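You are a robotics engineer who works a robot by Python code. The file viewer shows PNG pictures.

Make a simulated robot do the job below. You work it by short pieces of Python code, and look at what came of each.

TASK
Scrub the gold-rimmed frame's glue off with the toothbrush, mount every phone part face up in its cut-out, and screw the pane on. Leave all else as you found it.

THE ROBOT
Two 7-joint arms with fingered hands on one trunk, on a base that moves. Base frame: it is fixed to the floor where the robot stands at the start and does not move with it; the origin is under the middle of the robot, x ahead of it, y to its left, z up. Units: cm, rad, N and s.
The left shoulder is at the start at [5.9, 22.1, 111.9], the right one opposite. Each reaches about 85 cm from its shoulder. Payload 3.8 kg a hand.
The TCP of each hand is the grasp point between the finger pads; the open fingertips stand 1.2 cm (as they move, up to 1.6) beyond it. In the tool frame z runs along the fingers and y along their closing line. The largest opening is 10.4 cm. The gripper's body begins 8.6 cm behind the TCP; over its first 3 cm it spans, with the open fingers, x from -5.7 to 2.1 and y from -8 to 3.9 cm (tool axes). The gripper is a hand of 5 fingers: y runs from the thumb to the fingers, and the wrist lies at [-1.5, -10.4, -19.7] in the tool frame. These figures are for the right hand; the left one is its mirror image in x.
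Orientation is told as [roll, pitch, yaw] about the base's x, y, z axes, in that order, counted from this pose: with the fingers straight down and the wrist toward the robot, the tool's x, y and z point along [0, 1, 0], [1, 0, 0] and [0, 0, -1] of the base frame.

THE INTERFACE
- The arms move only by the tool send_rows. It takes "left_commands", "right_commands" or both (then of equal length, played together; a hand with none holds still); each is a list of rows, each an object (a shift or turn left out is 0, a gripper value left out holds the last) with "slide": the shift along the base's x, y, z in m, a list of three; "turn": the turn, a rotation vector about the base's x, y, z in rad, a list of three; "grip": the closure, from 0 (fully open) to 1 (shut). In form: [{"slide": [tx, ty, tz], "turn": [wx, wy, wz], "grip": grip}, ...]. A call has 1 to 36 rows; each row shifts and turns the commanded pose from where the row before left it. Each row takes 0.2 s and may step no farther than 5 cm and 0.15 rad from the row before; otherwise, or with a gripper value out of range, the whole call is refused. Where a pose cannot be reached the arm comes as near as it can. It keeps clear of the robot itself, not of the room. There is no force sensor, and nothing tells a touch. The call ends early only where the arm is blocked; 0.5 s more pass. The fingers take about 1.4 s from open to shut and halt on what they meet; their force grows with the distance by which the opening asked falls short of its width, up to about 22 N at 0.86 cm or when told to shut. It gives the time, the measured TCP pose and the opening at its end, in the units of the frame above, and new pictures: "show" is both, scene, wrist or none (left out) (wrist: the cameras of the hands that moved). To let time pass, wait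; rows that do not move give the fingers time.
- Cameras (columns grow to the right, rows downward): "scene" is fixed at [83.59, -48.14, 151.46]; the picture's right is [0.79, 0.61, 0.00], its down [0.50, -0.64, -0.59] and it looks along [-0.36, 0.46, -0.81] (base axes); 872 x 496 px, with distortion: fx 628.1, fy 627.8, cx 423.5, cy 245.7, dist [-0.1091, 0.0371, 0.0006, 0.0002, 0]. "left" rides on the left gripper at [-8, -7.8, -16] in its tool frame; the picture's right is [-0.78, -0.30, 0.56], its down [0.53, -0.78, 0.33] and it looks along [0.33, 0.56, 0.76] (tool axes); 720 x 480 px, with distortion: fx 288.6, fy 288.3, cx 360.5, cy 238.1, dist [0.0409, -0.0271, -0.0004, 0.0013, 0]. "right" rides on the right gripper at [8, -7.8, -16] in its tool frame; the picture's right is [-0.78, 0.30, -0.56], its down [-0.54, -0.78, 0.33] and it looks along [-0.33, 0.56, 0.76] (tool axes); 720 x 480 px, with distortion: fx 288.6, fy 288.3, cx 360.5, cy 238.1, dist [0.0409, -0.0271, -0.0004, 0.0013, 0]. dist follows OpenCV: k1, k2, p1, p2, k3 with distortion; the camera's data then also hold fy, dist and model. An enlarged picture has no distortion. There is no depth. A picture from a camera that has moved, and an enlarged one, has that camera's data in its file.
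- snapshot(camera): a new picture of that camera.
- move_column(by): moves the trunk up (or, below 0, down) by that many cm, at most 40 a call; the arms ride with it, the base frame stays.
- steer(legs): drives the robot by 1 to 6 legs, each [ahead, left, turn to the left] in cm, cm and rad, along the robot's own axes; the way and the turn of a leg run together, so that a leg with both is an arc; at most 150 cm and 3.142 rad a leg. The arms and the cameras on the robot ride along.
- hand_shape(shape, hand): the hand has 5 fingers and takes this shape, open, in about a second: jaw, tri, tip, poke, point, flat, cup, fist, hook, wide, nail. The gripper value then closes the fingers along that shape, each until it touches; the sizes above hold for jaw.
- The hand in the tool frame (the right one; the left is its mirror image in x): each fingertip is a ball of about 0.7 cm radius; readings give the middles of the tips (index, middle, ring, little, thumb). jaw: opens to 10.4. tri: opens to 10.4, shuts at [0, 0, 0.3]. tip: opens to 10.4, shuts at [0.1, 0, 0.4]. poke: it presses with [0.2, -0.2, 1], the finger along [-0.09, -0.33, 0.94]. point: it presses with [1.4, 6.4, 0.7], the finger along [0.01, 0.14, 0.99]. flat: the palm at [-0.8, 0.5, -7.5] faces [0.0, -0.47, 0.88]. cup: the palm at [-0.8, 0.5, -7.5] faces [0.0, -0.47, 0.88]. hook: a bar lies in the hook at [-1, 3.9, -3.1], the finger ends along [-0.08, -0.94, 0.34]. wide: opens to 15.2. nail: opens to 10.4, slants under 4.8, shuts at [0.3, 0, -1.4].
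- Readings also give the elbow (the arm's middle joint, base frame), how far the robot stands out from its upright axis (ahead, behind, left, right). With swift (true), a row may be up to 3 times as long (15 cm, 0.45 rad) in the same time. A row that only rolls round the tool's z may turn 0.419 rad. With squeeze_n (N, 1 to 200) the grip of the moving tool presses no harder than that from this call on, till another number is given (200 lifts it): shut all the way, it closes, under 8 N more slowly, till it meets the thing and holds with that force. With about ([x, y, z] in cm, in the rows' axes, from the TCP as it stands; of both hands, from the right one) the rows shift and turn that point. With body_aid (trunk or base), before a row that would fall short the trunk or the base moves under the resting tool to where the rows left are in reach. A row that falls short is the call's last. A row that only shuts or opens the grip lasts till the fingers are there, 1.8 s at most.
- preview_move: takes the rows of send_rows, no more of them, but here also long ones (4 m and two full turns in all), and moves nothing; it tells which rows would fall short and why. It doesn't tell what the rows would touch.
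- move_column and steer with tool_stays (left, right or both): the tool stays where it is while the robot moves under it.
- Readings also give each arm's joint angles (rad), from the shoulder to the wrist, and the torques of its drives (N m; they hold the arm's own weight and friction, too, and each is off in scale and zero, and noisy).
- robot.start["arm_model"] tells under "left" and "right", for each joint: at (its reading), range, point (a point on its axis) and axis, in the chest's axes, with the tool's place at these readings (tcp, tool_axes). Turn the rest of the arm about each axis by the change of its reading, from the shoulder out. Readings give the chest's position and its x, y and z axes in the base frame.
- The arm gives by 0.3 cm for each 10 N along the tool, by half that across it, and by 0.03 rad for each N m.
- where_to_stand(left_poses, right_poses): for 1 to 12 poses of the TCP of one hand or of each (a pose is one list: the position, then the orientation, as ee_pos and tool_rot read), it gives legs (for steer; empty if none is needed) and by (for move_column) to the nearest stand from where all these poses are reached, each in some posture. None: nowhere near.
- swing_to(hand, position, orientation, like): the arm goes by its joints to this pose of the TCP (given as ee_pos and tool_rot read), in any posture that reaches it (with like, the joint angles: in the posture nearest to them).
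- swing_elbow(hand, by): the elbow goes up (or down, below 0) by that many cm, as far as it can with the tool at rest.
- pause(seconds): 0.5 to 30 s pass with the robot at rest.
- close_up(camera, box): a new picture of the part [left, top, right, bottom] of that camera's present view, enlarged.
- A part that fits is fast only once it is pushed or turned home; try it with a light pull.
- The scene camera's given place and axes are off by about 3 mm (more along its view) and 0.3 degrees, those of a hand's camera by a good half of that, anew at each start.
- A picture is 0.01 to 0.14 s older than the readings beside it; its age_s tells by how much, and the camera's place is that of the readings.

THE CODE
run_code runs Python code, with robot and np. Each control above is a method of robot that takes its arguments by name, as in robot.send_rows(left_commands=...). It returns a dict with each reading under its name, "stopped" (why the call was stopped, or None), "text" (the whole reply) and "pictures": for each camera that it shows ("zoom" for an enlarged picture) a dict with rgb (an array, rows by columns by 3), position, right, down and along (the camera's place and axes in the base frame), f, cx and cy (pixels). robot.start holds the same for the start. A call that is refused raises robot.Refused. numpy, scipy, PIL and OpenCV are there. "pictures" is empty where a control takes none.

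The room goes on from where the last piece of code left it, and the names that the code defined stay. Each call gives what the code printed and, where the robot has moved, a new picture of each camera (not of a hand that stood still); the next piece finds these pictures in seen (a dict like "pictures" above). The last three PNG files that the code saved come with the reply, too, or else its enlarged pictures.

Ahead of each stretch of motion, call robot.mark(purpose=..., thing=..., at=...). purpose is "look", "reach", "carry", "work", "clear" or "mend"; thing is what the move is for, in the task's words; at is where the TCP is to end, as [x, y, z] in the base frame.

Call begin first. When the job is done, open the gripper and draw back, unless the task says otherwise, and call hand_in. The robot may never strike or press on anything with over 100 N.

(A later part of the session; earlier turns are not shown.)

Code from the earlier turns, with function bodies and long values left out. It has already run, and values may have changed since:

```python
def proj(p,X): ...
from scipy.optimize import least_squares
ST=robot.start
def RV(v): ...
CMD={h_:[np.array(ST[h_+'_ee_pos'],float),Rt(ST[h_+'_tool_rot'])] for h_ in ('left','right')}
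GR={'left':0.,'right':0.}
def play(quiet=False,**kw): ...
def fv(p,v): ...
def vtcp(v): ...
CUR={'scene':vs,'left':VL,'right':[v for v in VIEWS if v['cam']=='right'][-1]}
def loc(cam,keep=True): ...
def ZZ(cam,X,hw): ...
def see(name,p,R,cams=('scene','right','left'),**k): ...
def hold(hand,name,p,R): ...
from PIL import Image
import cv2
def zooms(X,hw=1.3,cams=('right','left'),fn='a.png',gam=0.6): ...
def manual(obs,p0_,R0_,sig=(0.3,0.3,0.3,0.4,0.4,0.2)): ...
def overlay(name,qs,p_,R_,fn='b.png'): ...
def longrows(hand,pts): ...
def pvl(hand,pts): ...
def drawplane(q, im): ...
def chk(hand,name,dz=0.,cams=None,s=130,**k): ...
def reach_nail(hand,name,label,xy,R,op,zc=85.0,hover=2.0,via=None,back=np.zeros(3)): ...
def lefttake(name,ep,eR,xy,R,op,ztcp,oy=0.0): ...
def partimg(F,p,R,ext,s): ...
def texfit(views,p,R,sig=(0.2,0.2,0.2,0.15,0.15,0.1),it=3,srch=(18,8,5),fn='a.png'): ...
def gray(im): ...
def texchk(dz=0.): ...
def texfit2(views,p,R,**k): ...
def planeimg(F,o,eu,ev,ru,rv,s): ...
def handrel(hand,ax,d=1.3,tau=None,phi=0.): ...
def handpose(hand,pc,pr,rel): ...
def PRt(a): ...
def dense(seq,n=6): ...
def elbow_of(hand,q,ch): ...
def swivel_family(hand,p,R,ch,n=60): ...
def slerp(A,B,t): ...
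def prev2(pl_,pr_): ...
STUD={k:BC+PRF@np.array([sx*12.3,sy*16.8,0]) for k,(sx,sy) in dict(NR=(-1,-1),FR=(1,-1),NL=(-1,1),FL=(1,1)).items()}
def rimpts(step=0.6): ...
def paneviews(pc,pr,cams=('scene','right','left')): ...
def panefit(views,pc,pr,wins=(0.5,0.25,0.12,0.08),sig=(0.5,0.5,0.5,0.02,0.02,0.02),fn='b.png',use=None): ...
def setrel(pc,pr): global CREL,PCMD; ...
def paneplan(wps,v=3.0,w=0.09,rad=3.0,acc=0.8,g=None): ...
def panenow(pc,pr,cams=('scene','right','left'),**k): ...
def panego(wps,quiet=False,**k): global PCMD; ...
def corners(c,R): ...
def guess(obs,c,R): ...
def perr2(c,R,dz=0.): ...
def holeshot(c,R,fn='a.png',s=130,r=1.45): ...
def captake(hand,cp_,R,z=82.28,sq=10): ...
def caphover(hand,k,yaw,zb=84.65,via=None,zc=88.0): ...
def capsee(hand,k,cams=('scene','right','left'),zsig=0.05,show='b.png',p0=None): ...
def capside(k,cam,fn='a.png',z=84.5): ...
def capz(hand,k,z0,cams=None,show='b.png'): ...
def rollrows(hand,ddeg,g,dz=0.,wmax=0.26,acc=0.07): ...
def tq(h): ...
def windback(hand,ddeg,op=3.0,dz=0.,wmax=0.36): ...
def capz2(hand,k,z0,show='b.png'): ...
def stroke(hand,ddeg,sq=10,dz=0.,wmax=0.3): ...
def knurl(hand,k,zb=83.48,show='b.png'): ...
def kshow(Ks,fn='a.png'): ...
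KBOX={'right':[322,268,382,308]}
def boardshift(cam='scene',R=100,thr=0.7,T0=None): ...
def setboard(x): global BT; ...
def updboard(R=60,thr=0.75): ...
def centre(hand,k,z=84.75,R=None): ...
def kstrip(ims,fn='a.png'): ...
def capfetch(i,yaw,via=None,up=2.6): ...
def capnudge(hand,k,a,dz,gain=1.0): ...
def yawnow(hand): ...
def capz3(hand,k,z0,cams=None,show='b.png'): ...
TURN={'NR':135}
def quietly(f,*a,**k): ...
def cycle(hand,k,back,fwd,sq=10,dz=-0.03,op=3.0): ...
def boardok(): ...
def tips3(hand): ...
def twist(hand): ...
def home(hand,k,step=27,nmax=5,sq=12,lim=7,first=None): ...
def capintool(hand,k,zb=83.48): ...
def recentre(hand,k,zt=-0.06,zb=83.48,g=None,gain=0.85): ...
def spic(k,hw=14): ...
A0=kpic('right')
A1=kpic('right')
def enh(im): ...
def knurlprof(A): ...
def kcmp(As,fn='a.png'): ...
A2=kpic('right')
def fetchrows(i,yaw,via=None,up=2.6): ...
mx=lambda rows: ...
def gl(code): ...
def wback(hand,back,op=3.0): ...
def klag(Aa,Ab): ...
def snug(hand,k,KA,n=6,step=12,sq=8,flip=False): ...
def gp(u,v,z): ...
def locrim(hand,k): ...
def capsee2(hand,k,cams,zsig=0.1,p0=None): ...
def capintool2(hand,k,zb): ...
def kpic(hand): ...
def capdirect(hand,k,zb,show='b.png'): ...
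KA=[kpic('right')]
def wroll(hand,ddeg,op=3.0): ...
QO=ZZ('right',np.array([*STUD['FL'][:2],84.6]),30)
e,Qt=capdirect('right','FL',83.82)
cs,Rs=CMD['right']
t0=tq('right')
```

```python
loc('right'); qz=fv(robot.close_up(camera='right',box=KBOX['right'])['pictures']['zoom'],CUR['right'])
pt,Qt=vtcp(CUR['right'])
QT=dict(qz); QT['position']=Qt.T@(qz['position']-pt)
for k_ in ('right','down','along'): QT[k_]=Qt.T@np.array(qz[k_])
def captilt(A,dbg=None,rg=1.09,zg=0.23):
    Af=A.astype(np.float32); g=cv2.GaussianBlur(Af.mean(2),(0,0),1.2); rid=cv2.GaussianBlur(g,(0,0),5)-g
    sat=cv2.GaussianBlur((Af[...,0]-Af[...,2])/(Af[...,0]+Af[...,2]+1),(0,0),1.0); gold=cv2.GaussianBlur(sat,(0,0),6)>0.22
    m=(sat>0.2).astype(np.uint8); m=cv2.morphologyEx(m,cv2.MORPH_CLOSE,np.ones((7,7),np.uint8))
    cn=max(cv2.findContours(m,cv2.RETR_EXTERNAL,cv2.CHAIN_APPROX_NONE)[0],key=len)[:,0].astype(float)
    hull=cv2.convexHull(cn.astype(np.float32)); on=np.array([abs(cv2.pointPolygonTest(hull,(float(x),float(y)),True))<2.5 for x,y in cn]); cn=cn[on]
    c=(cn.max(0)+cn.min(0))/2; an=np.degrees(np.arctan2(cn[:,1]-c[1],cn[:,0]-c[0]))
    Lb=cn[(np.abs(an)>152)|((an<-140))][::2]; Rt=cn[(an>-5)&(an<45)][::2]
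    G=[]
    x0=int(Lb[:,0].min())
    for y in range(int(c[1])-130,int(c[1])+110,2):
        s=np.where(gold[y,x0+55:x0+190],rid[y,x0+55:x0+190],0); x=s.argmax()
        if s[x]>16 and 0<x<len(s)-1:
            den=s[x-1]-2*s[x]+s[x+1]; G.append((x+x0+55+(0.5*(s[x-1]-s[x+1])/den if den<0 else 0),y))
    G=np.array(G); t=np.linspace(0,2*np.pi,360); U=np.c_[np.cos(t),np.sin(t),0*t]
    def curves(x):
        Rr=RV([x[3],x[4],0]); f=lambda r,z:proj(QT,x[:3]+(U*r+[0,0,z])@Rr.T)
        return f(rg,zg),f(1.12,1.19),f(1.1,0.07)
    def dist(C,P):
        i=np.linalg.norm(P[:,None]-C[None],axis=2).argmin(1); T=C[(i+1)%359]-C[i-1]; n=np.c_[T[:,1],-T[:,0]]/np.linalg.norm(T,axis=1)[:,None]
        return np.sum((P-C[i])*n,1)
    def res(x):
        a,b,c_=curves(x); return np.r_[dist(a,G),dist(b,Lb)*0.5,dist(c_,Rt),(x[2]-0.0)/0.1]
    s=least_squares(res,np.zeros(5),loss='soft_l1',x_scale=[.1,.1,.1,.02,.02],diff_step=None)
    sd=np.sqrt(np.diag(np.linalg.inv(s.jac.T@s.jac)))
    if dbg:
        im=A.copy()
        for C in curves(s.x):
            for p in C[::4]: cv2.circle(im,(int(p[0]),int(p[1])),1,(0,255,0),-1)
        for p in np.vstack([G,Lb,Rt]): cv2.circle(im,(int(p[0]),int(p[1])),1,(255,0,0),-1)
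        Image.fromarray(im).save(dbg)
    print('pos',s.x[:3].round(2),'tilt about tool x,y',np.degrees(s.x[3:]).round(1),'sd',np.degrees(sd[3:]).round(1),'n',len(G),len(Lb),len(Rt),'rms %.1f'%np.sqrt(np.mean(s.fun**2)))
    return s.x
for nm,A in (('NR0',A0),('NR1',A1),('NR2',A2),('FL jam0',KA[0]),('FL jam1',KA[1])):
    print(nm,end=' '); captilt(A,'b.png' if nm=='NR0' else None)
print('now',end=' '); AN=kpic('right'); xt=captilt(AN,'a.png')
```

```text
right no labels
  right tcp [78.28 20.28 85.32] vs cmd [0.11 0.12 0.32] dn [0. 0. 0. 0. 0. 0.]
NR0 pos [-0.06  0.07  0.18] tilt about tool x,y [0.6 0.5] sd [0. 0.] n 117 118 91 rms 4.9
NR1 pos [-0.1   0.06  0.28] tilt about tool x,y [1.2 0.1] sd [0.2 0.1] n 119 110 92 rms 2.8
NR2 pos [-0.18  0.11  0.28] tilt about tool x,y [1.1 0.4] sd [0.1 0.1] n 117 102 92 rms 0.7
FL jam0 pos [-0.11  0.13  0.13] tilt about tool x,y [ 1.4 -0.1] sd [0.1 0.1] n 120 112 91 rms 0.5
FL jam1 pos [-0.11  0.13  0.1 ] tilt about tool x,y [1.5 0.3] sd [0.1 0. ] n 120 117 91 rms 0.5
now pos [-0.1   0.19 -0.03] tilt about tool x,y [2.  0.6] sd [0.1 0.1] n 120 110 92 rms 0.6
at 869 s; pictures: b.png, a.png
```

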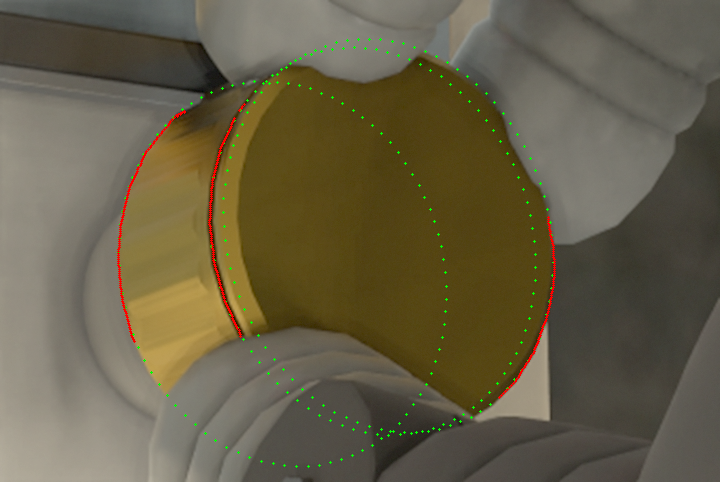

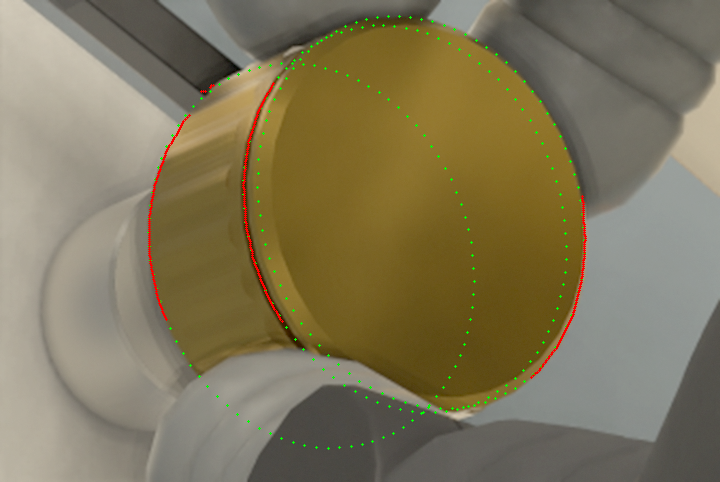

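```python
cs,Rs=CMD['right']; t0=tq('right')
robot.mark(purpose='mend',thing='screw cap of the pane (far left)',at=[*map(float,STUD['FL'][:2]),84.85])
d=np.array([-0.04,-0.05,0])
play(right=[(cs+d+[0,0,-0.15],Rs,1.0),(cs+d+[0,0,-0.38],Rs,1.0),(cs+d+[0,0,-0.6],Rs,1.0)],squeeze_n=9); print('dtau',(tq('right')-t0).round(2),tips3('right').tolist())
boardok(); e,Qt=capdirect('right','FL',83.82); AN=kpic('right'); xt=captilt(AN,'c.png')
Image.fromarray(np.hstack([capside('FL','scene'),capside('FL','right')])).save('a.png')
```

```text
right t 869.6 pos [78.24 20.04 84.64] err [ 0.11 -0.07  0.24] [0.001 0.005 0.005] open 1.39 q [ 1.54 -0.22 -1.35  0.51  1.83 -1.22 -1.15] elb [55.31, -9.46, 106.99] tau [19.86, -1.39, 6.14, 2.38, 0.77, -0.32, 0.08]
dtau [-0.65  0.27 -0.25 -0.03 -0.03 -0.66  0.05] [[0.92, 1.43, 0.4], [-0.89, 1.35, 0.37], [-0.03, -1.51, 0.33]]
  board moved 0.00 deg [-0.001  0.   ]
  tcp [78.21 20.09 84.73] cap seen at [-0.07 -0.06] cap top in tool [ 0.02  0.05 -0.28] [26, 17, 36]
pos [-0.16  0.23  0.01] tilt about tool x,y [1.4 0.1] sd [0.1 0.1] n 120 111 92 rms 0.5
at 870 s; pictures: scene, right, b.png, c.png, a.png
```

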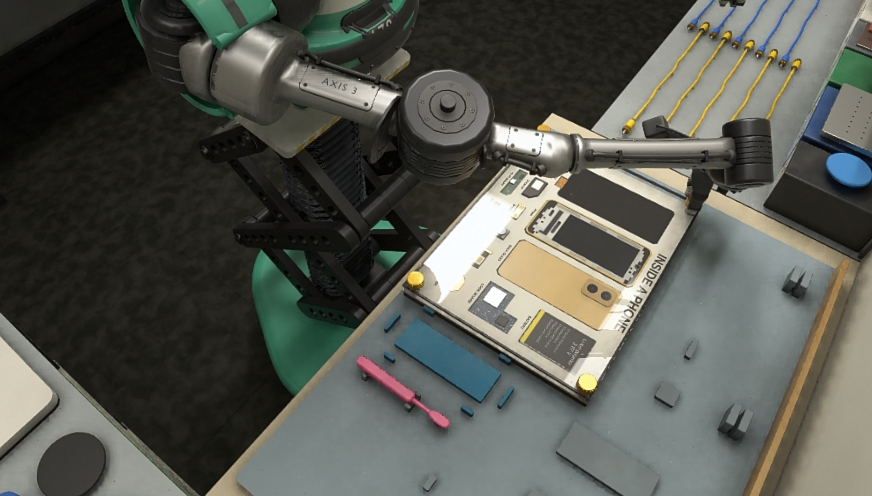

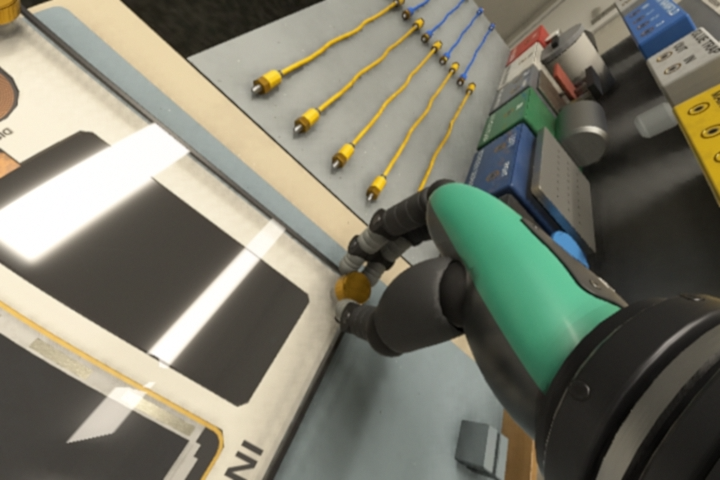

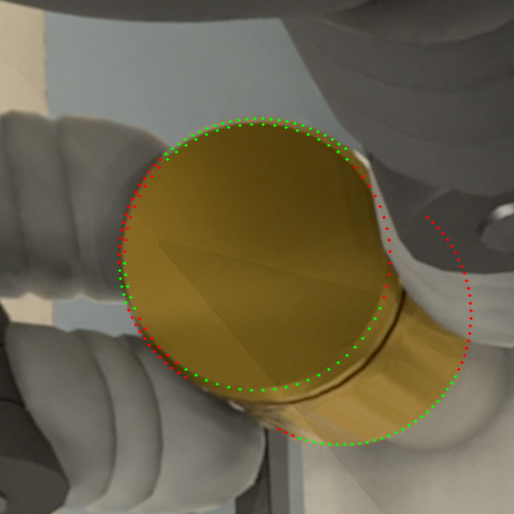

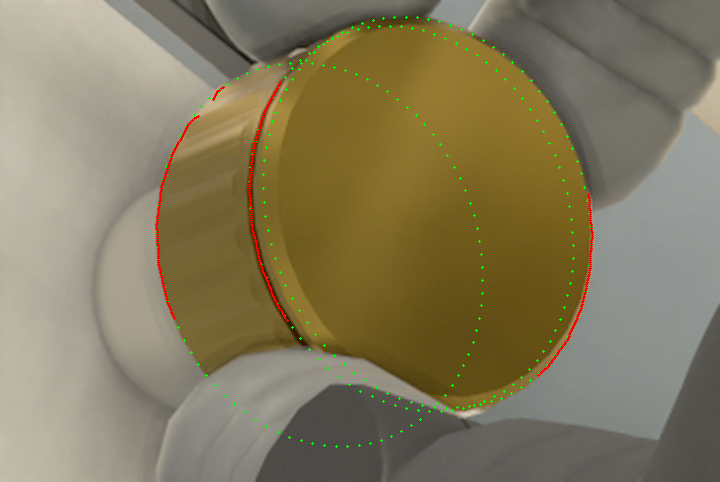

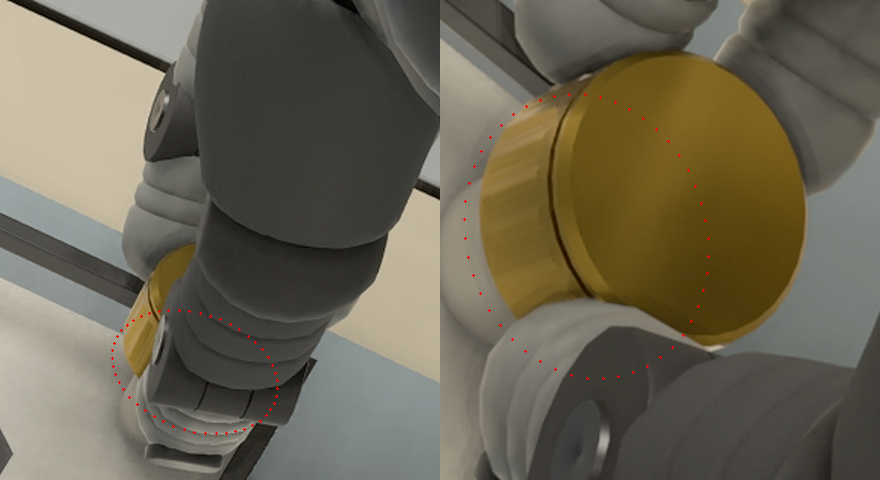

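```python
robot.mark(purpose='work',thing='screw cap of the pane (far left)',at=[*map(float,STUD['FL'][:2]),84.75])
KA=[kpic('right')]
play(squeeze_n=9,right=rollrows('right',-123,1.0,dz=-0.05,wmax=0.22)); TURN['FL']=123; print(tips3('right').tolist())
KA.append(kpic('right')); print('lag',klag(*KA)); captilt(KA[-1]); kcmp(KA,'c.png'); boardok()
wroll('right',123); e,Qt=capdirect('right','FL',83.79)
zF=capz3('right','FL',83.79,show='a.png')
```

```text
right t 872.4 pos [78.3  19.95 84.7 ] err [ 0.17 -0.16  0.35] [ 0.001 -0.005  0.003] open 0.74 q [ 1.57 -0.3  -1.59  0.92  0.77 -1.55  1.67] elb [54.48, -7.19, 107.08] tau [19.56, -1.25, 8.33, 0.98, -1.27, 1.23, 0.37]
[[0.85, 1.07, 0.47], [-0.93, 0.85, 0.31], [-0.43, -1.07, 0.14]]
lag (-2.3773584905660377, 0.8464661240577698)
pos [ 0.24  0.08 -0.2 ] tilt about tool x,y [2.2 1.2] sd [0.1 0.1] n 120 109 74 rms 0.8
apex [192, 175]
  board moved -0.02 deg [0.013 0.016]
right t 876.1 pos [78.31 19.99 84.63] err [ 0.18 -0.12  0.28] [0.002 0.006 0.001] open 3.22 q [ 1.55 -0.23 -1.37  0.48  1.86 -1.22 -1.16] elb [54.95, -9.36, 107.11] tau [20.13, -1.81, 5.64, 2.16, 0.67, 0.45, 0.08]
  tcp [78.27 20.02 84.68] cap seen at [ 0.   -0.08] cap top in tool [-0.01  0.12 -0.3 ] [31, 32, 53]
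Traceback (most recent call last):
  File "code318", line 5, in capz3
    a,b=see('cap',np.array([*STUD[k][:2],z0+1.19]),np.eye(3),cams=cams,sig=(0.004,0.004,0.3,0.002,0.002,0.001),wins=(0.12,0.08,0.05),show=show)
        ~~~^^^^^^^^^^^^^^^^^^^^^^^^^^^^^^^^^^^^^^^^^^^^^^^^^^^^^^^^^^^^^^^^^^^^^^^^^^^^^^^^^^^^^^^^^^^^^^^^^^^^^^^^^^^^^^^^^^^^^^^^^^^^^^^^^^^^
  File "code86", line 13, in see
    return fitpart(name,[VIEW(c_,p,ext) for c_ in cams],p,R,**k)
  File "code85", line 87, in fitpart
    sol=least_squares(res,x,x_scale=[.1,.1,.1,.02,.02,.02,.1]);x=sol.x
  File "code85", line 85, in res
    r=np.concatenate(r);r=np.sign(r)*np.sqrt(np.log1p(r*r))*0.6
ValueError: need at least one array to concatenate
at 876 s; pictures: scene, right, c.png, b.png
```

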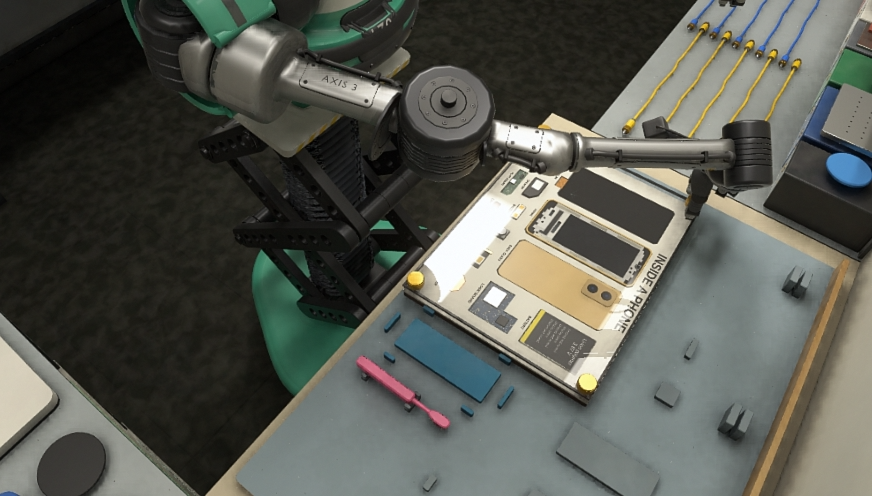

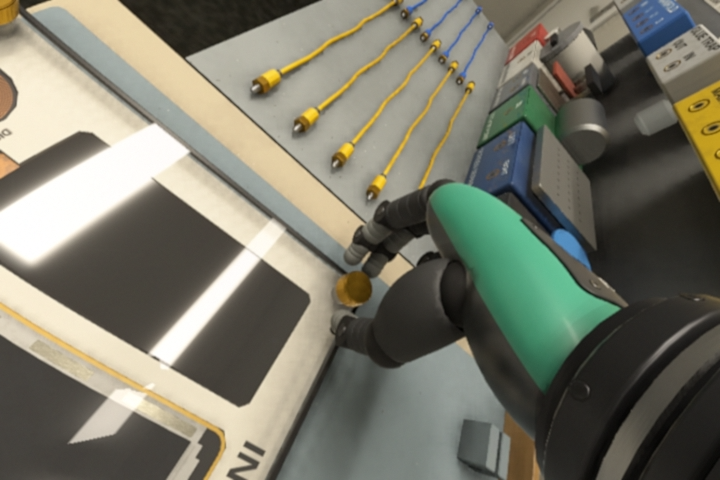

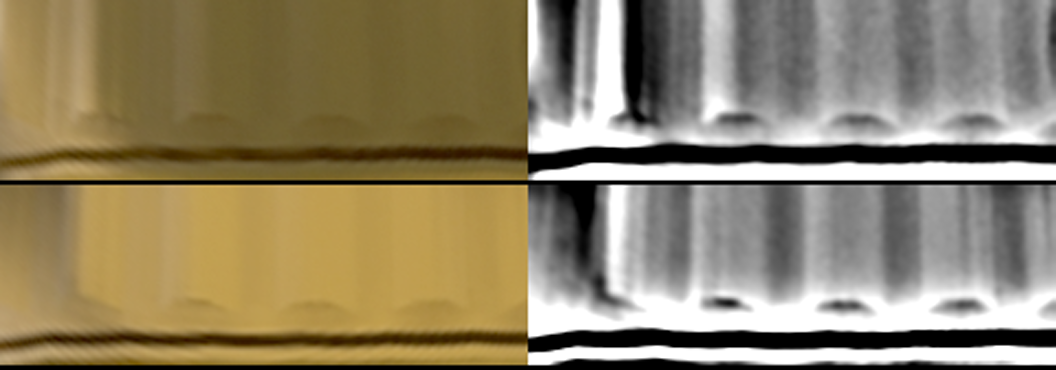

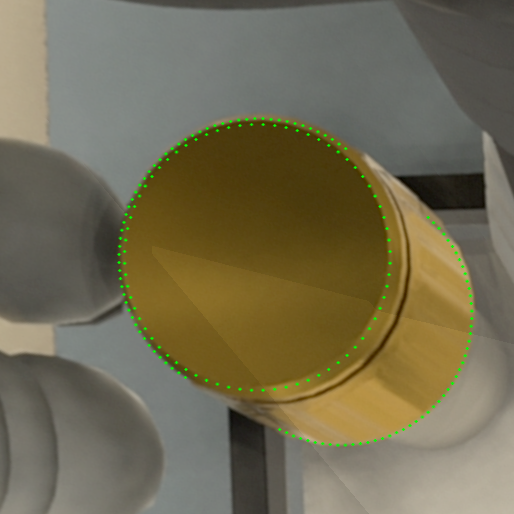

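```python
cs,Rs=CMD['right']; d=np.array([0.03,0.07,0.1])
play(right=[(cs+d,Rs,GR['right']),(cs+d,Rs,1.0)],squeeze_n=9); print(tips3('right').tolist())
KA=[kpic('right')]; captilt(KA[0])
play(squeeze_n=9,right=rollrows('right',-13,1.0)); KA.append(kpic('right')); lag,sc=klag(*KA); print('lag',lag,sc,tips3('right').tolist())
kcmp(KA); kstrip(KA,'b.png')
```

```text
right t 877.6 pos [78.28 20.12 84.68] err [ 0.12 -0.06  0.23] [-0.     0.006 -0.   ] open 1.81 q [ 1.55 -0.24 -1.37  0.47  1.86 -1.22 -1.16] elb [54.81, -9.03, 107.51] tau [19.95, -1.52, 6.19, 2.45, 0.79, 0.6, 0.01]
[[0.84, 1.33, 0.39], [-0.88, 1.41, 0.4], [-0.06, -1.66, 0.27]]
pos [-0.11  0.14  0.1 ] tilt about tool x,y [ 1.5 -0.1] sd [0.  0.1] n 120 109 91 rms 0.5
right t 878.7 pos [78.28 20.12 84.68] err [ 0.12 -0.06  0.23] [-0.005  0.005  0.006] open 1.53 q [ 1.57 -0.08 -1.48  0.8   1.81 -1.03 -0.78] elb [56.46, -13.78, 106.81] tau [19.88, -1.69, 9.2, 1.55, 0.52, 1.07, -0.08]
lag 11.547169811320755 0.7751835584640503 [[0.84, 1.33, 0.39], [-0.88, 1.41, 0.4], [0.03, -1.71, 0.35]]
apex [208, 204]
at 879 s; pictures: scene, right, a.png, b.png
```

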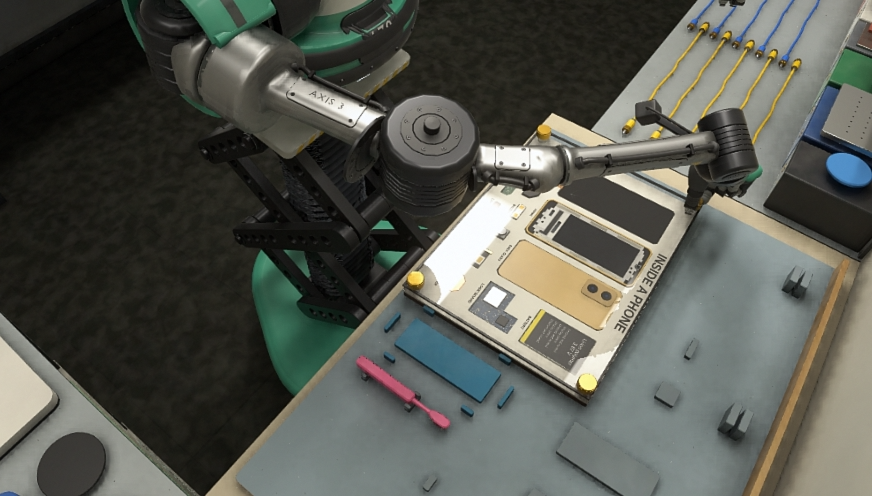

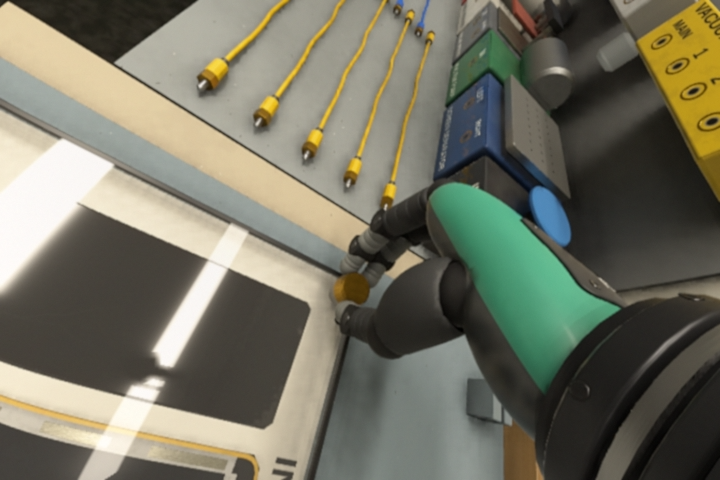

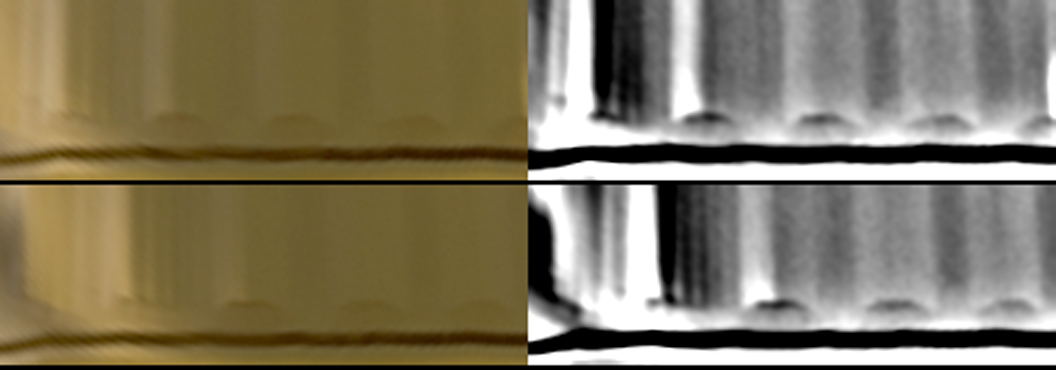

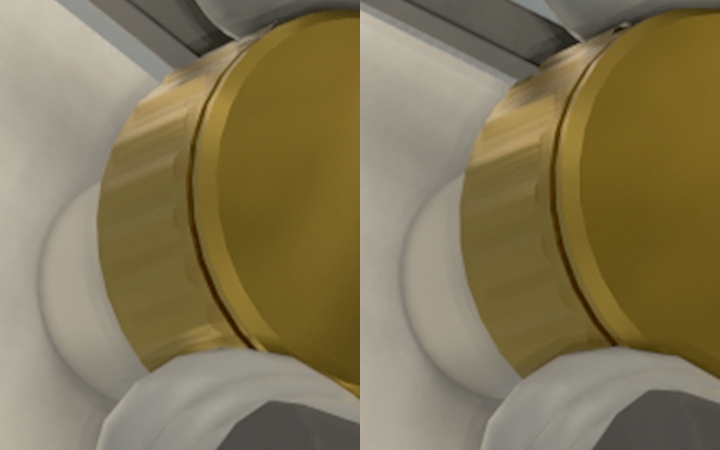

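```python
for i in range(3):
    play(quiet=True,squeeze_n=9,right=rollrows('right',-8,1.0)); KA.append(kpic('right')); lag,sc=klag(KA[-2],KA[-1])
    print('yaw %.0f lag %.1f (%.2f)'%(yawnow('right'),lag,sc),tips3('right').tolist(),ST['right_opening'],tq('right')[4:]); xt=captilt(KA[-1])
    if tips3('right')[2,0]<-0.22 or xt[0]>0.08: break
kcmp(KA[-4:])
```

```text
yaw 79 lag 0.7 (0.78) [[0.84, 1.33, 0.39], [-0.88, 1.41, 0.4], [0.03, -1.71, 0.35]] 1.51 [0.32 1.08 0.05]
pos [-0.11  0.14  0.05] tilt about tool x,y [1.5 0.4] sd [0.1 0.1] n 120 120 91 rms 0.5
yaw 71 lag 1.4 (0.93) [[0.84, 1.33, 0.39], [-0.88, 1.41, 0.4], [-0.1, -1.6, 0.34]] 1.54 [0.16 1.23 0.01]
pos [-0.11  0.15  0.03] tilt about tool x,y [1.4 0.3] sd [0.1 0. ] n 120 116 90 rms 0.4
yaw 63 lag -0.7 (0.66) [[0.74, 1.33, 0.21], [-0.89, 1.26, 0.44], [-0.03, -1.65, 0.32]] 1.64 [ 0.06  1.45 -0.01]
pos [-0.1   0.12  0.04] tilt about tool x,y [1.  0.3] sd [0.1 0.1] n 120 122 90 rms 0.6
apex [204, 204, 203, 208]
at 882 s; pictures: scene, right, a.png
```

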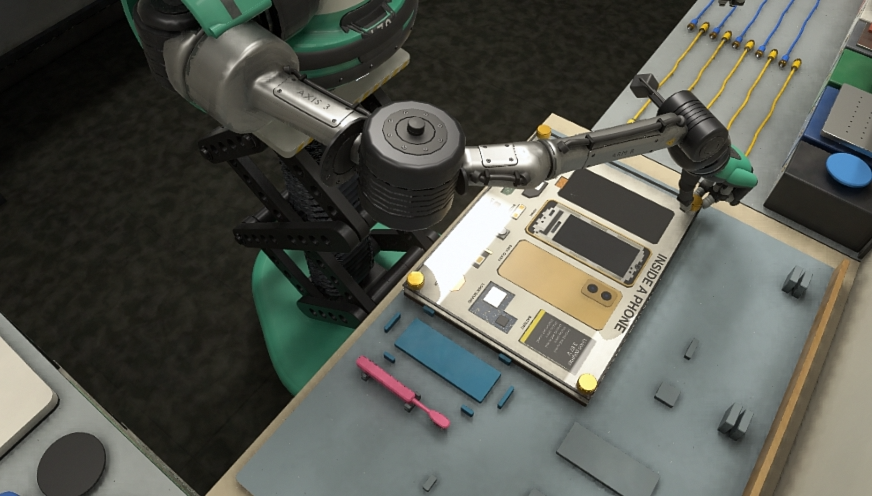

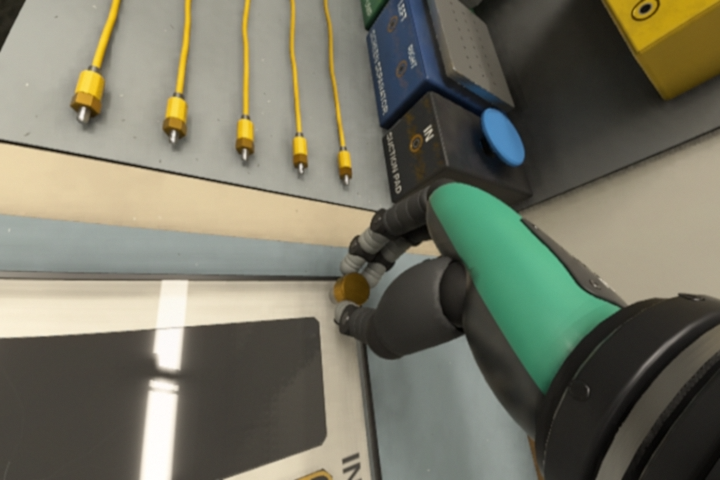

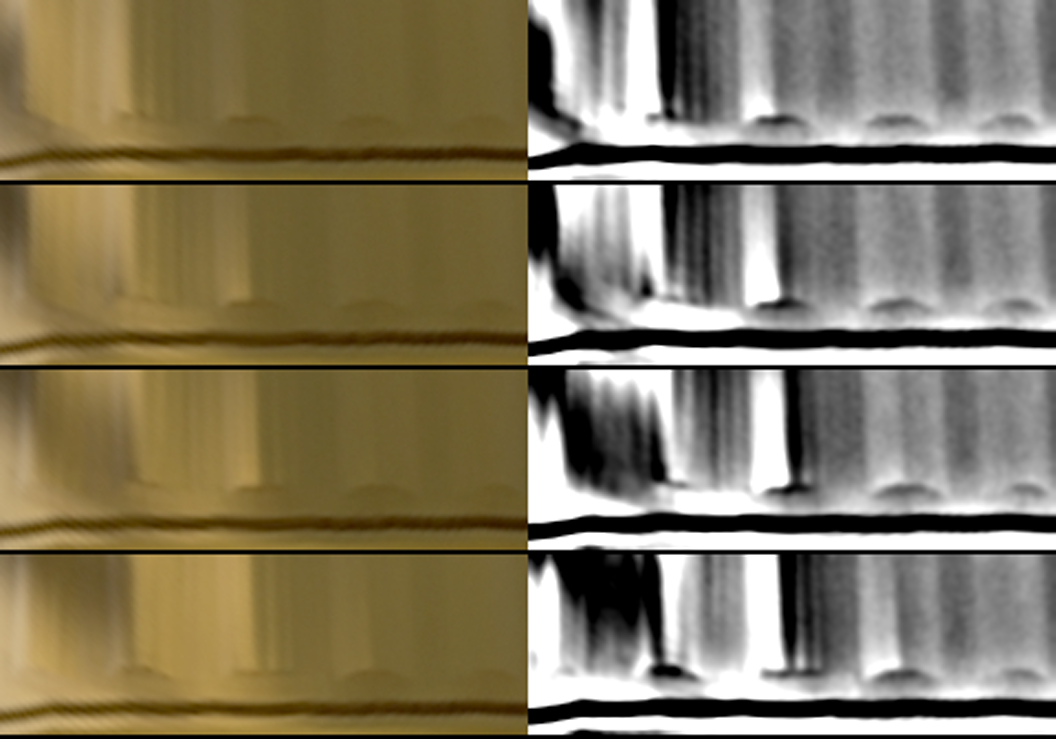

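```python
play(squeeze_n=9,right=rollrows('right',-83,1.0,dz=-0.02,wmax=0.2)); TURN['FL']=243; print(tips3('right').tolist())
KA.append(kpic('right')); print('lag',klag(KA[-2],KA[-1])); xt=captilt(KA[-1],'a.png'); boardok()
```

```text
right t 884.2 pos [78.03 20.05 84.76] err [-0.13 -0.13  0.33] [ 0.004 -0.003  0.   ] open 1.48 q [ 1.58 -0.28 -1.59  0.96  0.78 -1.52  1.64] elb [54.5, -7.8, 107.22] tau [17.47, -1.54, 7.47, 1.26, -0.34, -0.43, -0.11]
[[0.89, 1.42, 0.43], [-0.89, 1.26, 0.44], [0.04, -1.61, 0.31]]
lag (2.0377358490566038, 0.8128365278244019)
pos [ 0.03  0.11 -0.07] tilt about tool x,y [1.6 1.2] sd [0.2 0.1] n 120 109 92 rms 0.8
  board moved -0.01 deg [0.006 0.004]
at 884 s; pictures: scene, right, a.png
```

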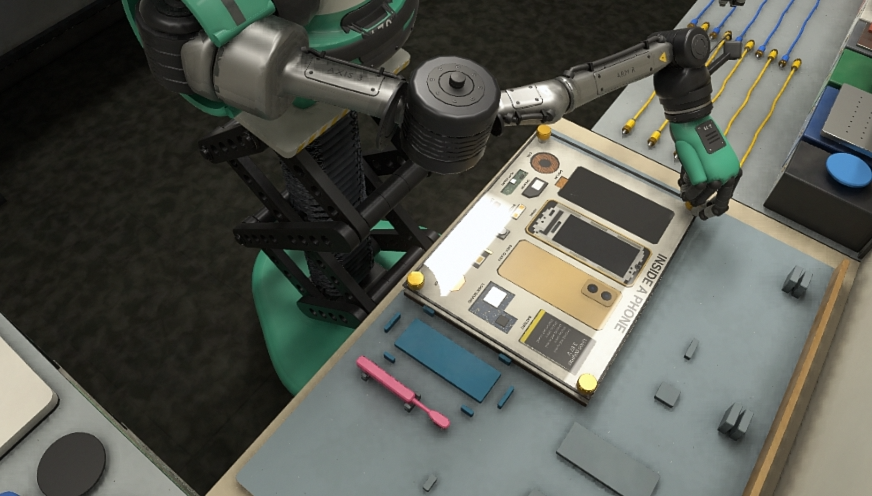

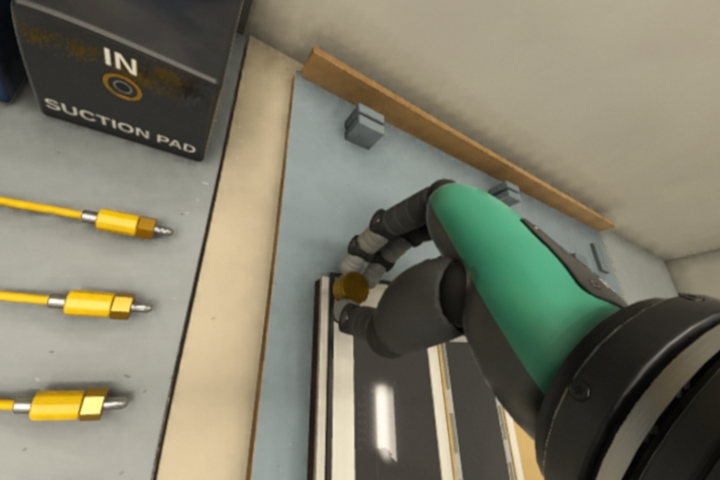

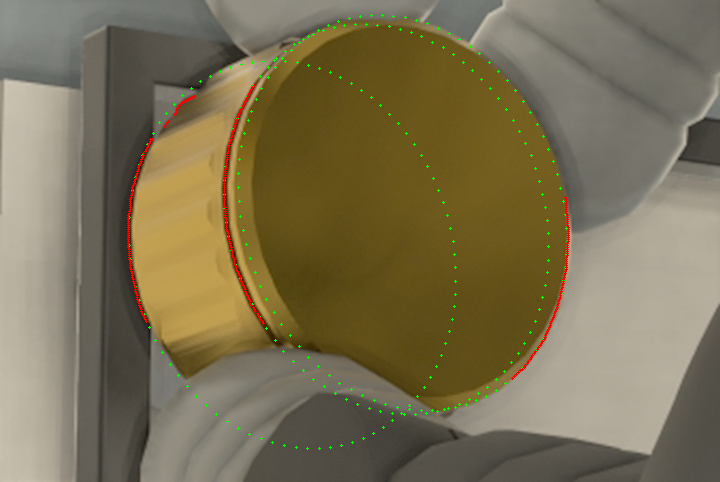

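```python
def safe(f,*a,**k):
    try: r,s=quietly(f,*a,**k); return r
    except Exception as ex: return None
def capz4(hand,k,z0):
    """height from the hand's camera against the pane's corner"""
    return safe(capz2,hand,k,z0)
ZFL=[]
def flcycle(n,span=120,dz=-0.025):
    for i in range(n):
        wroll('right',span)
        z0=83.826-0.1*(TURN['FL']*0.9)/360
        zz=capz4('right','FL',z0); ZFL.append((TURN['FL'],zz)); print('  turned',TURN['FL'],'height',zz)
        e,Qt=capdirect('right','FL',z0)
        cs,Rs=CMD['right']; rows=[]
        dzz=float(np.clip(-(e[2]+0.1),-0.12,0.0)) if e[2]>0.0 else 0.0
        if dzz<0: rows.append((cs+[0,0,dzz],Rs,GR['right'])); play(quiet=True,right=rows)
        if not stroke('right',-span,sq=9,dz=dz,wmax=0.22): return False
        TURN['FL']+=span; t3=tips3('right')
        x=safe(updboard,R=30)
        if x is None or np.abs(x[1:]).max()>0.15 or t3[2,0]<-0.3 or t3[2,1]>-1.15: print('check!',x); return False
    return True
robot.mark(purpose='work',thing='screw cap of the pane (far left)',at=[*map(float,STUD['FL'][:2]),84.7])
flcycle(3); print(ZFL); Image.fromarray(kpic('right')).save('a.png')
```

```text
right t 887.9 pos [78.34 20.05 84.86] err [ 0.18 -0.13  0.43] [0.002 0.007 0.005] open 2.85 q [ 1.56 -0.23 -1.39  0.49  1.88 -1.22 -1.16] elb [55.28, -9.44, 107.17] tau [19.7, -1.29, 6.02, 2.13, 0.71, 0.58, 0.03]
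  turned 243 height 83.62498096140632
  tcp [78.29 20.09 84.88] cap seen at [-0.03 -0.03] cap top in tool [ 0.02  0.1  -0.08] [33, 31, 44]
right t 891.5 pos [78.27 20.04 84.65] err [ 0.11 -0.14  0.25] [0.005 0.    0.004] open 1.29 q [ 1.58 -0.28 -1.59  0.96  0.77 -1.52  1.64] elb [54.66, -7.91, 106.9] tau [18.53, -1.29, 8.35, 1.0, -0.69, -0.72, -0.09]
  tips [[0.9, 1.1, 0.25], [-0.93, 1.01, 0.34], [0.03, -1.32, 0.21]]
right t 895.0 pos [78.22 20.13 84.86] err [ 0.06 -0.05  0.45] [0.001 0.006 0.004] open 2.95 q [ 1.55 -0.24 -1.35  0.49  1.84 -1.22 -1.15] elb [55.01, -9.34, 106.97] tau [20.54, -1.79, 6.02, 2.45, 0.71, 0.32, 0.02]
  turned 363 height 83.58205804145359
  tcp [78.16 20.25 84.86] cap seen at [-0.07 -0.04] cap top in tool [-0.05 -0.09 -0.07] [32, 37, 57]
right t 898.8 pos [78.22 20.19 84.73] err [0.06 0.01 0.35] [ 0.007 -0.001 -0.003] open 1.56 q [ 1.57 -0.29 -1.59  0.94  0.78 -1.52  1.63] elb [54.39, -7.88, 107.08] tau [18.23, -0.53, 7.48, 0.53, -1.19, -0.61, 0.08]
  tips [[0.94, 1.29, 0.39], [-0.92, 1.42, 0.29], [-0.09, -1.65, 0.34]]
right t 902.4 pos [78.34 20.21 84.73] err [0.18 0.03 0.35] [-0.     0.006 -0.   ] open 3.12 q [ 1.55 -0.24 -1.35  0.48  1.83 -1.22 -1.15] elb [55.22, -9.13, 107.29] tau [20.7, -1.29, 5.96, 2.62, 0.72, 0.57, 0.09]
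  turned 483 height 83.56894069663649
  tcp [78.26 20.3  84.79] cap seen at [0.01 0.02] cap top in tool [-0.03 -0.08 -0.11] [31, 37, 47]
right t 906.1 pos [78.25 20.04 84.66] err [ 0.09 -0.14  0.31] [ 0.004 -0.004 -0.004] open 1.62 q [ 1.58 -0.28 -1.58  0.95  0.77 -1.53  1.64] elb [54.72, -7.75, 106.82] tau [18.16, -2.51, 8.48, 2.01, -0.29, -0.18, -0.1]
  tips [[0.93, 1.27, 0.43], [-0.9, 1.25, 0.38], [-0.03, -1.6, 0.24]]
[(243, np.float64(83.62498096140632)), (363, np.float64(83.58205804145359)), (483, np.float64(83.56894069663649))]
at 906 s; pictures: scene, b.png, a.png
```

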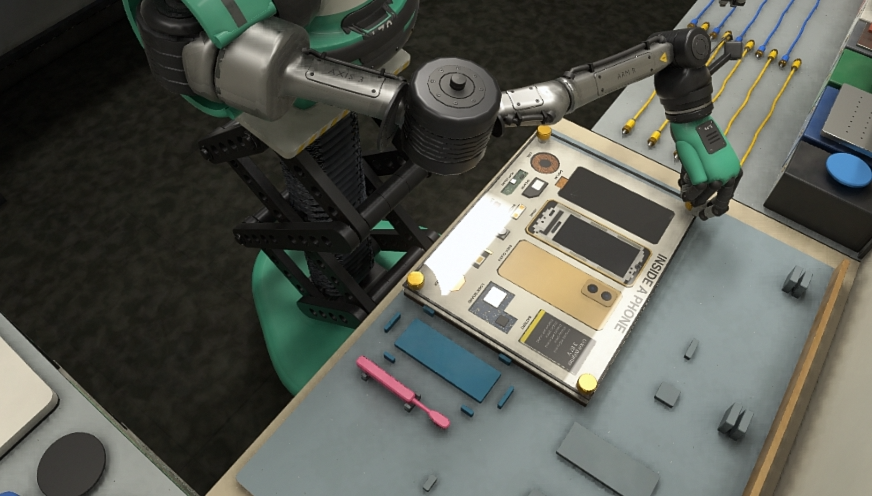

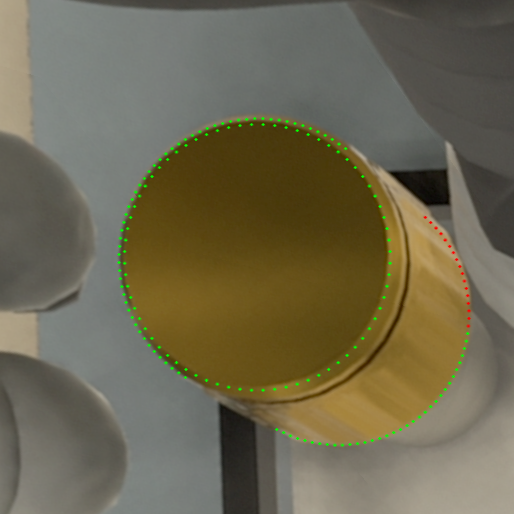

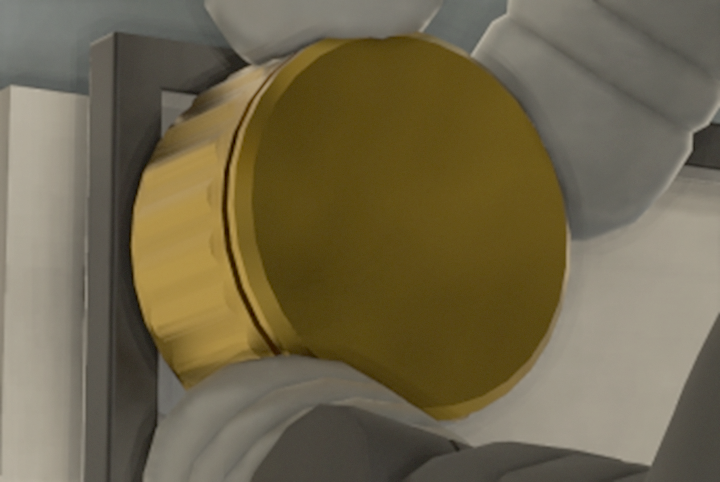

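```python
loc('left'); 
for k in ('NL','FL'):
    try:
        a,b=see('cap',np.array([*STUD[k][:2],(83.5 if k=='NL' else 83.63)+1.19]),np.eye(3),cams=('left',),sig=(0.01,0.01,0.3,0.002,0.002,0.001),wins=(0.15,0.1,0.06),show='a.png' if k=='FL' else 'c.png'); print(k,'underside %.3f'%(a[2]-1.19))
    except Exception as ex: print(k,ex)
q=ZZ('left',np.array([*STUD['FL'][:2],84.0]),20); im=np.clip(255*(q['rgb']/255.)**0.6,0,255).astype(np.uint8).copy()
t_=np.linspace(0,6.283,60)
for uu in proj(q,np.c_[STUD['FL'][0]+1.1*np.cos(t_),STUD['FL'][1]+1.1*np.sin(t_),np.full(60,83.48)]): cv2.circle(im,(int(round(uu[0])),int(round(uu[1]))),1,(255,0,0),-1)
Image.fromarray(im).save('b.png')
```

```text
left 6 labels, mean off [ 0.106 -0.181  0.   ] sd [0.033 0.06  0.   ]
  left tcp [65.97 49.93 99.14] vs cmd [-0.03 -0.07  0.14] dn [ 0.025  0.043 -0.    -0.     0.     0.   ]
cap p [53.705 19.177 84.642] rpy [ 0.03  0.01 -0.  ] h 1.19 sd [0.003 0.01  0.01 ] [0.11 0.11 0.06] inl [58, 90]
NL underside 83.452
cap p [78.3   20.199 84.618] rpy [ 0. -0. -0.] h 1.19 sd [0.01  0.01  0.068] [0.11 0.11 0.06] inl [2]
FL underside 83.428
at 906 s; pictures: c.png, a.png, b.png
```

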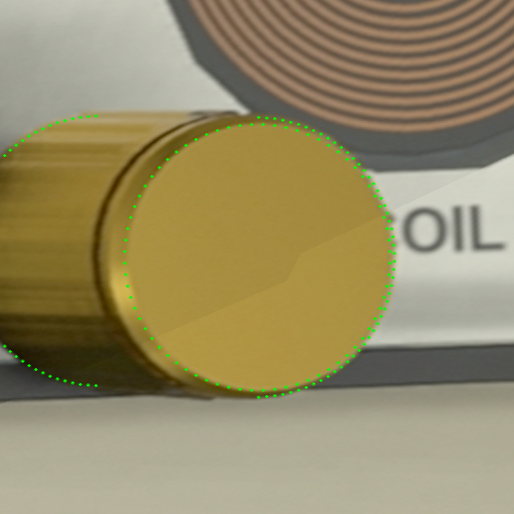

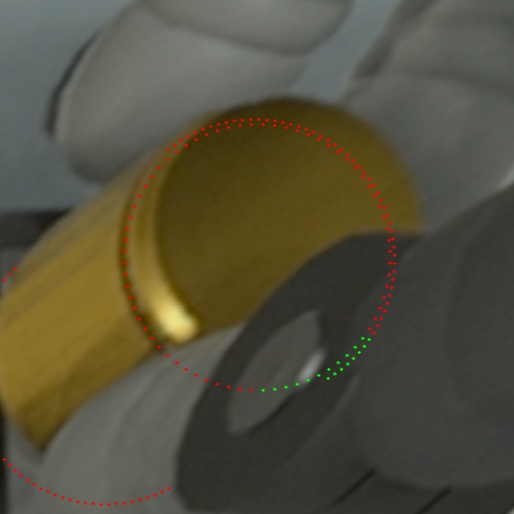

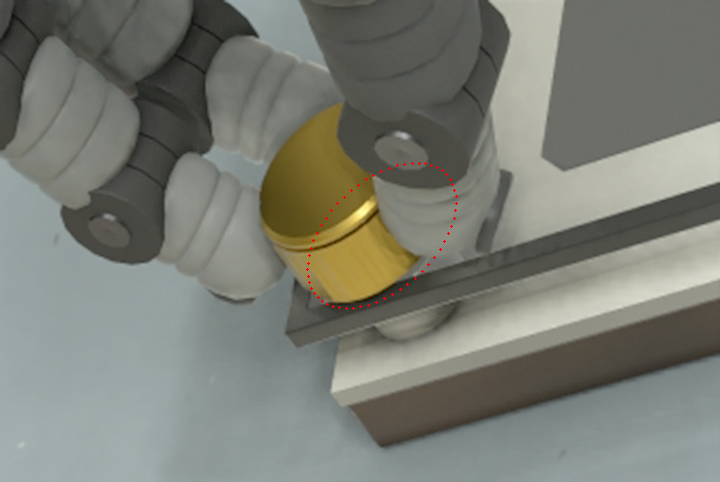

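```python
def flgap(fn=None):
    q=ZZ('left',np.array([*STUD['FL'][:2],84.0]),16); im=np.clip(255*(q['rgb']/255.)**0.6,0,255).astype(np.uint8).copy()
    t_=np.linspace(0,6.283,60)
    for uu in proj(q,np.c_[STUD['FL'][0]+1.1*np.cos(t_),STUD['FL'][1]+1.1*np.sin(t_),np.full(60,83.48)]): cv2.circle(im,(int(round(uu[0])),int(round(uu[1]))),1,(255,0,0),-1)
    return im[40:400,180:580]
GA=[flgap()]
cs,Rs=CMD['right']
ok=flcycle(2,dz=0.0); GA.append(flgap())
if ok: ok=flcycle(2,dz=0.0); GA.append(flgap())
print(ZFL,TURN); Image.fromarray(np.hstack(GA)).save('a.png')
```

```text
right t 909.5 pos [78.16 20.12 84.88] err [-0.   -0.06  0.53] [0.002 0.008 0.009] open 3.19 q [ 1.55 -0.23 -1.36  0.49  1.85 -1.22 -1.16] elb [55.07, -9.28, 107.12] tau [20.62, -1.9, 6.13, 2.28, 0.7, 0.4, 0.09]
  turned 603 height 83.537487078818
  tcp [78.13 20.21 84.86] cap seen at [-0.08  0.02] cap top in tool [-0.09 -0.   -0.  ] [33, 36, 43]
right t 913.3 pos [78.26 20.19 84.77] err [0.1  0.01 0.42] [ 0.001 -0.005  0.   ] open 1.41 q [ 1.61 -0.28 -1.63  0.95  0.82 -1.51  1.65] elb [55.04, -7.59, 108.06] tau [18.1, -0.81, 8.23, 0.9, -0.68, -1.16, -0.05]
  tips [[0.92, 1.26, 0.44], [-0.94, 1.26, 0.47], [-0.05, -1.63, 0.27]]
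right t 916.7 pos [78.29 20.19 84.8 ] err [0.13 0.01 0.45] [ 0.002  0.006 -0.001] open 2.95 q [ 1.57 -0.23 -1.42  0.5   1.91 -1.2  -1.15] elb [55.15, -9.25, 107.27] tau [20.64, -1.11, 5.86, 2.21, 0.7, 0.55, 0.05]
  turned 723 height 83.51438426639623
  tcp [78.24 20.23 84.82] cap seen at [-0.01  0.02] cap top in tool [-0.05 -0.03 -0.02] [21, 34, 58]
right t 920.2 pos [78.17 20.1  84.79] err [ 0.01 -0.08  0.44] [ 0.001 -0.008  0.004] open 1.12 q [ 1.57 -0.28 -1.58  0.96  0.76 -1.53  1.63] elb [54.67, -7.52, 107.15] tau [20.31, -1.03, 9.03, 1.38, -0.85, -0.81, -0.04]
  tips [[0.76, 1.02, 0.41], [-0.94, 1.17, 0.45], [0.13, -1.17, 0.18]]
right t 923.9 pos [78.02 19.98 84.89] err [-0.14 -0.2   0.54] [ 0.002  0.007 -0.001] open 2.93 q [ 1.55 -0.22 -1.35  0.52  1.83 -1.22 -1.13] elb [55.42, -9.71, 106.98] tau [20.04, -1.24, 6.0, 2.5, 0.69, 0.56, 0.07]
  turned 843 height 83.48582062430182
  tcp [78.07 20.08 84.96] cap seen at [-0.03 -0.05] cap top in tool [-0.22  0.03  0.16] [30, 32, 48]
right t 927.8 pos [78.45 20.49 85.1 ] err [0.29 0.31 0.87] [ 0.013 -0.012  0.008] open 0.15 q [ 1.61 -0.29 -1.62  0.95  0.82 -1.5   1.65] elb [54.39, -7.77, 108.17] tau [10.72, 0.78, 3.05, 0.13, 0.89, -3.95, -0.65]
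  tips [[0.79, 0.0, 0.17], [-0.94, 1.7, 0.85], [0.17, -0.39, 0.16]]
check! [-0.01891369  0.1006899  -0.13036986]
[(243, np.float64(83.62498096140632)), (363, np.float64(83.58205804145359)), (483, np.float64(83.56894069663649)), (603, np.float64(83.537487078818)), (723, np.float64(83.51438426639623)), (843, np.float64(83.48582062430182))] {'NR': 1238, 'NL': 1172, 'FL': 963}
at 928 s; pictures: scene, right, b.png, a.png
```

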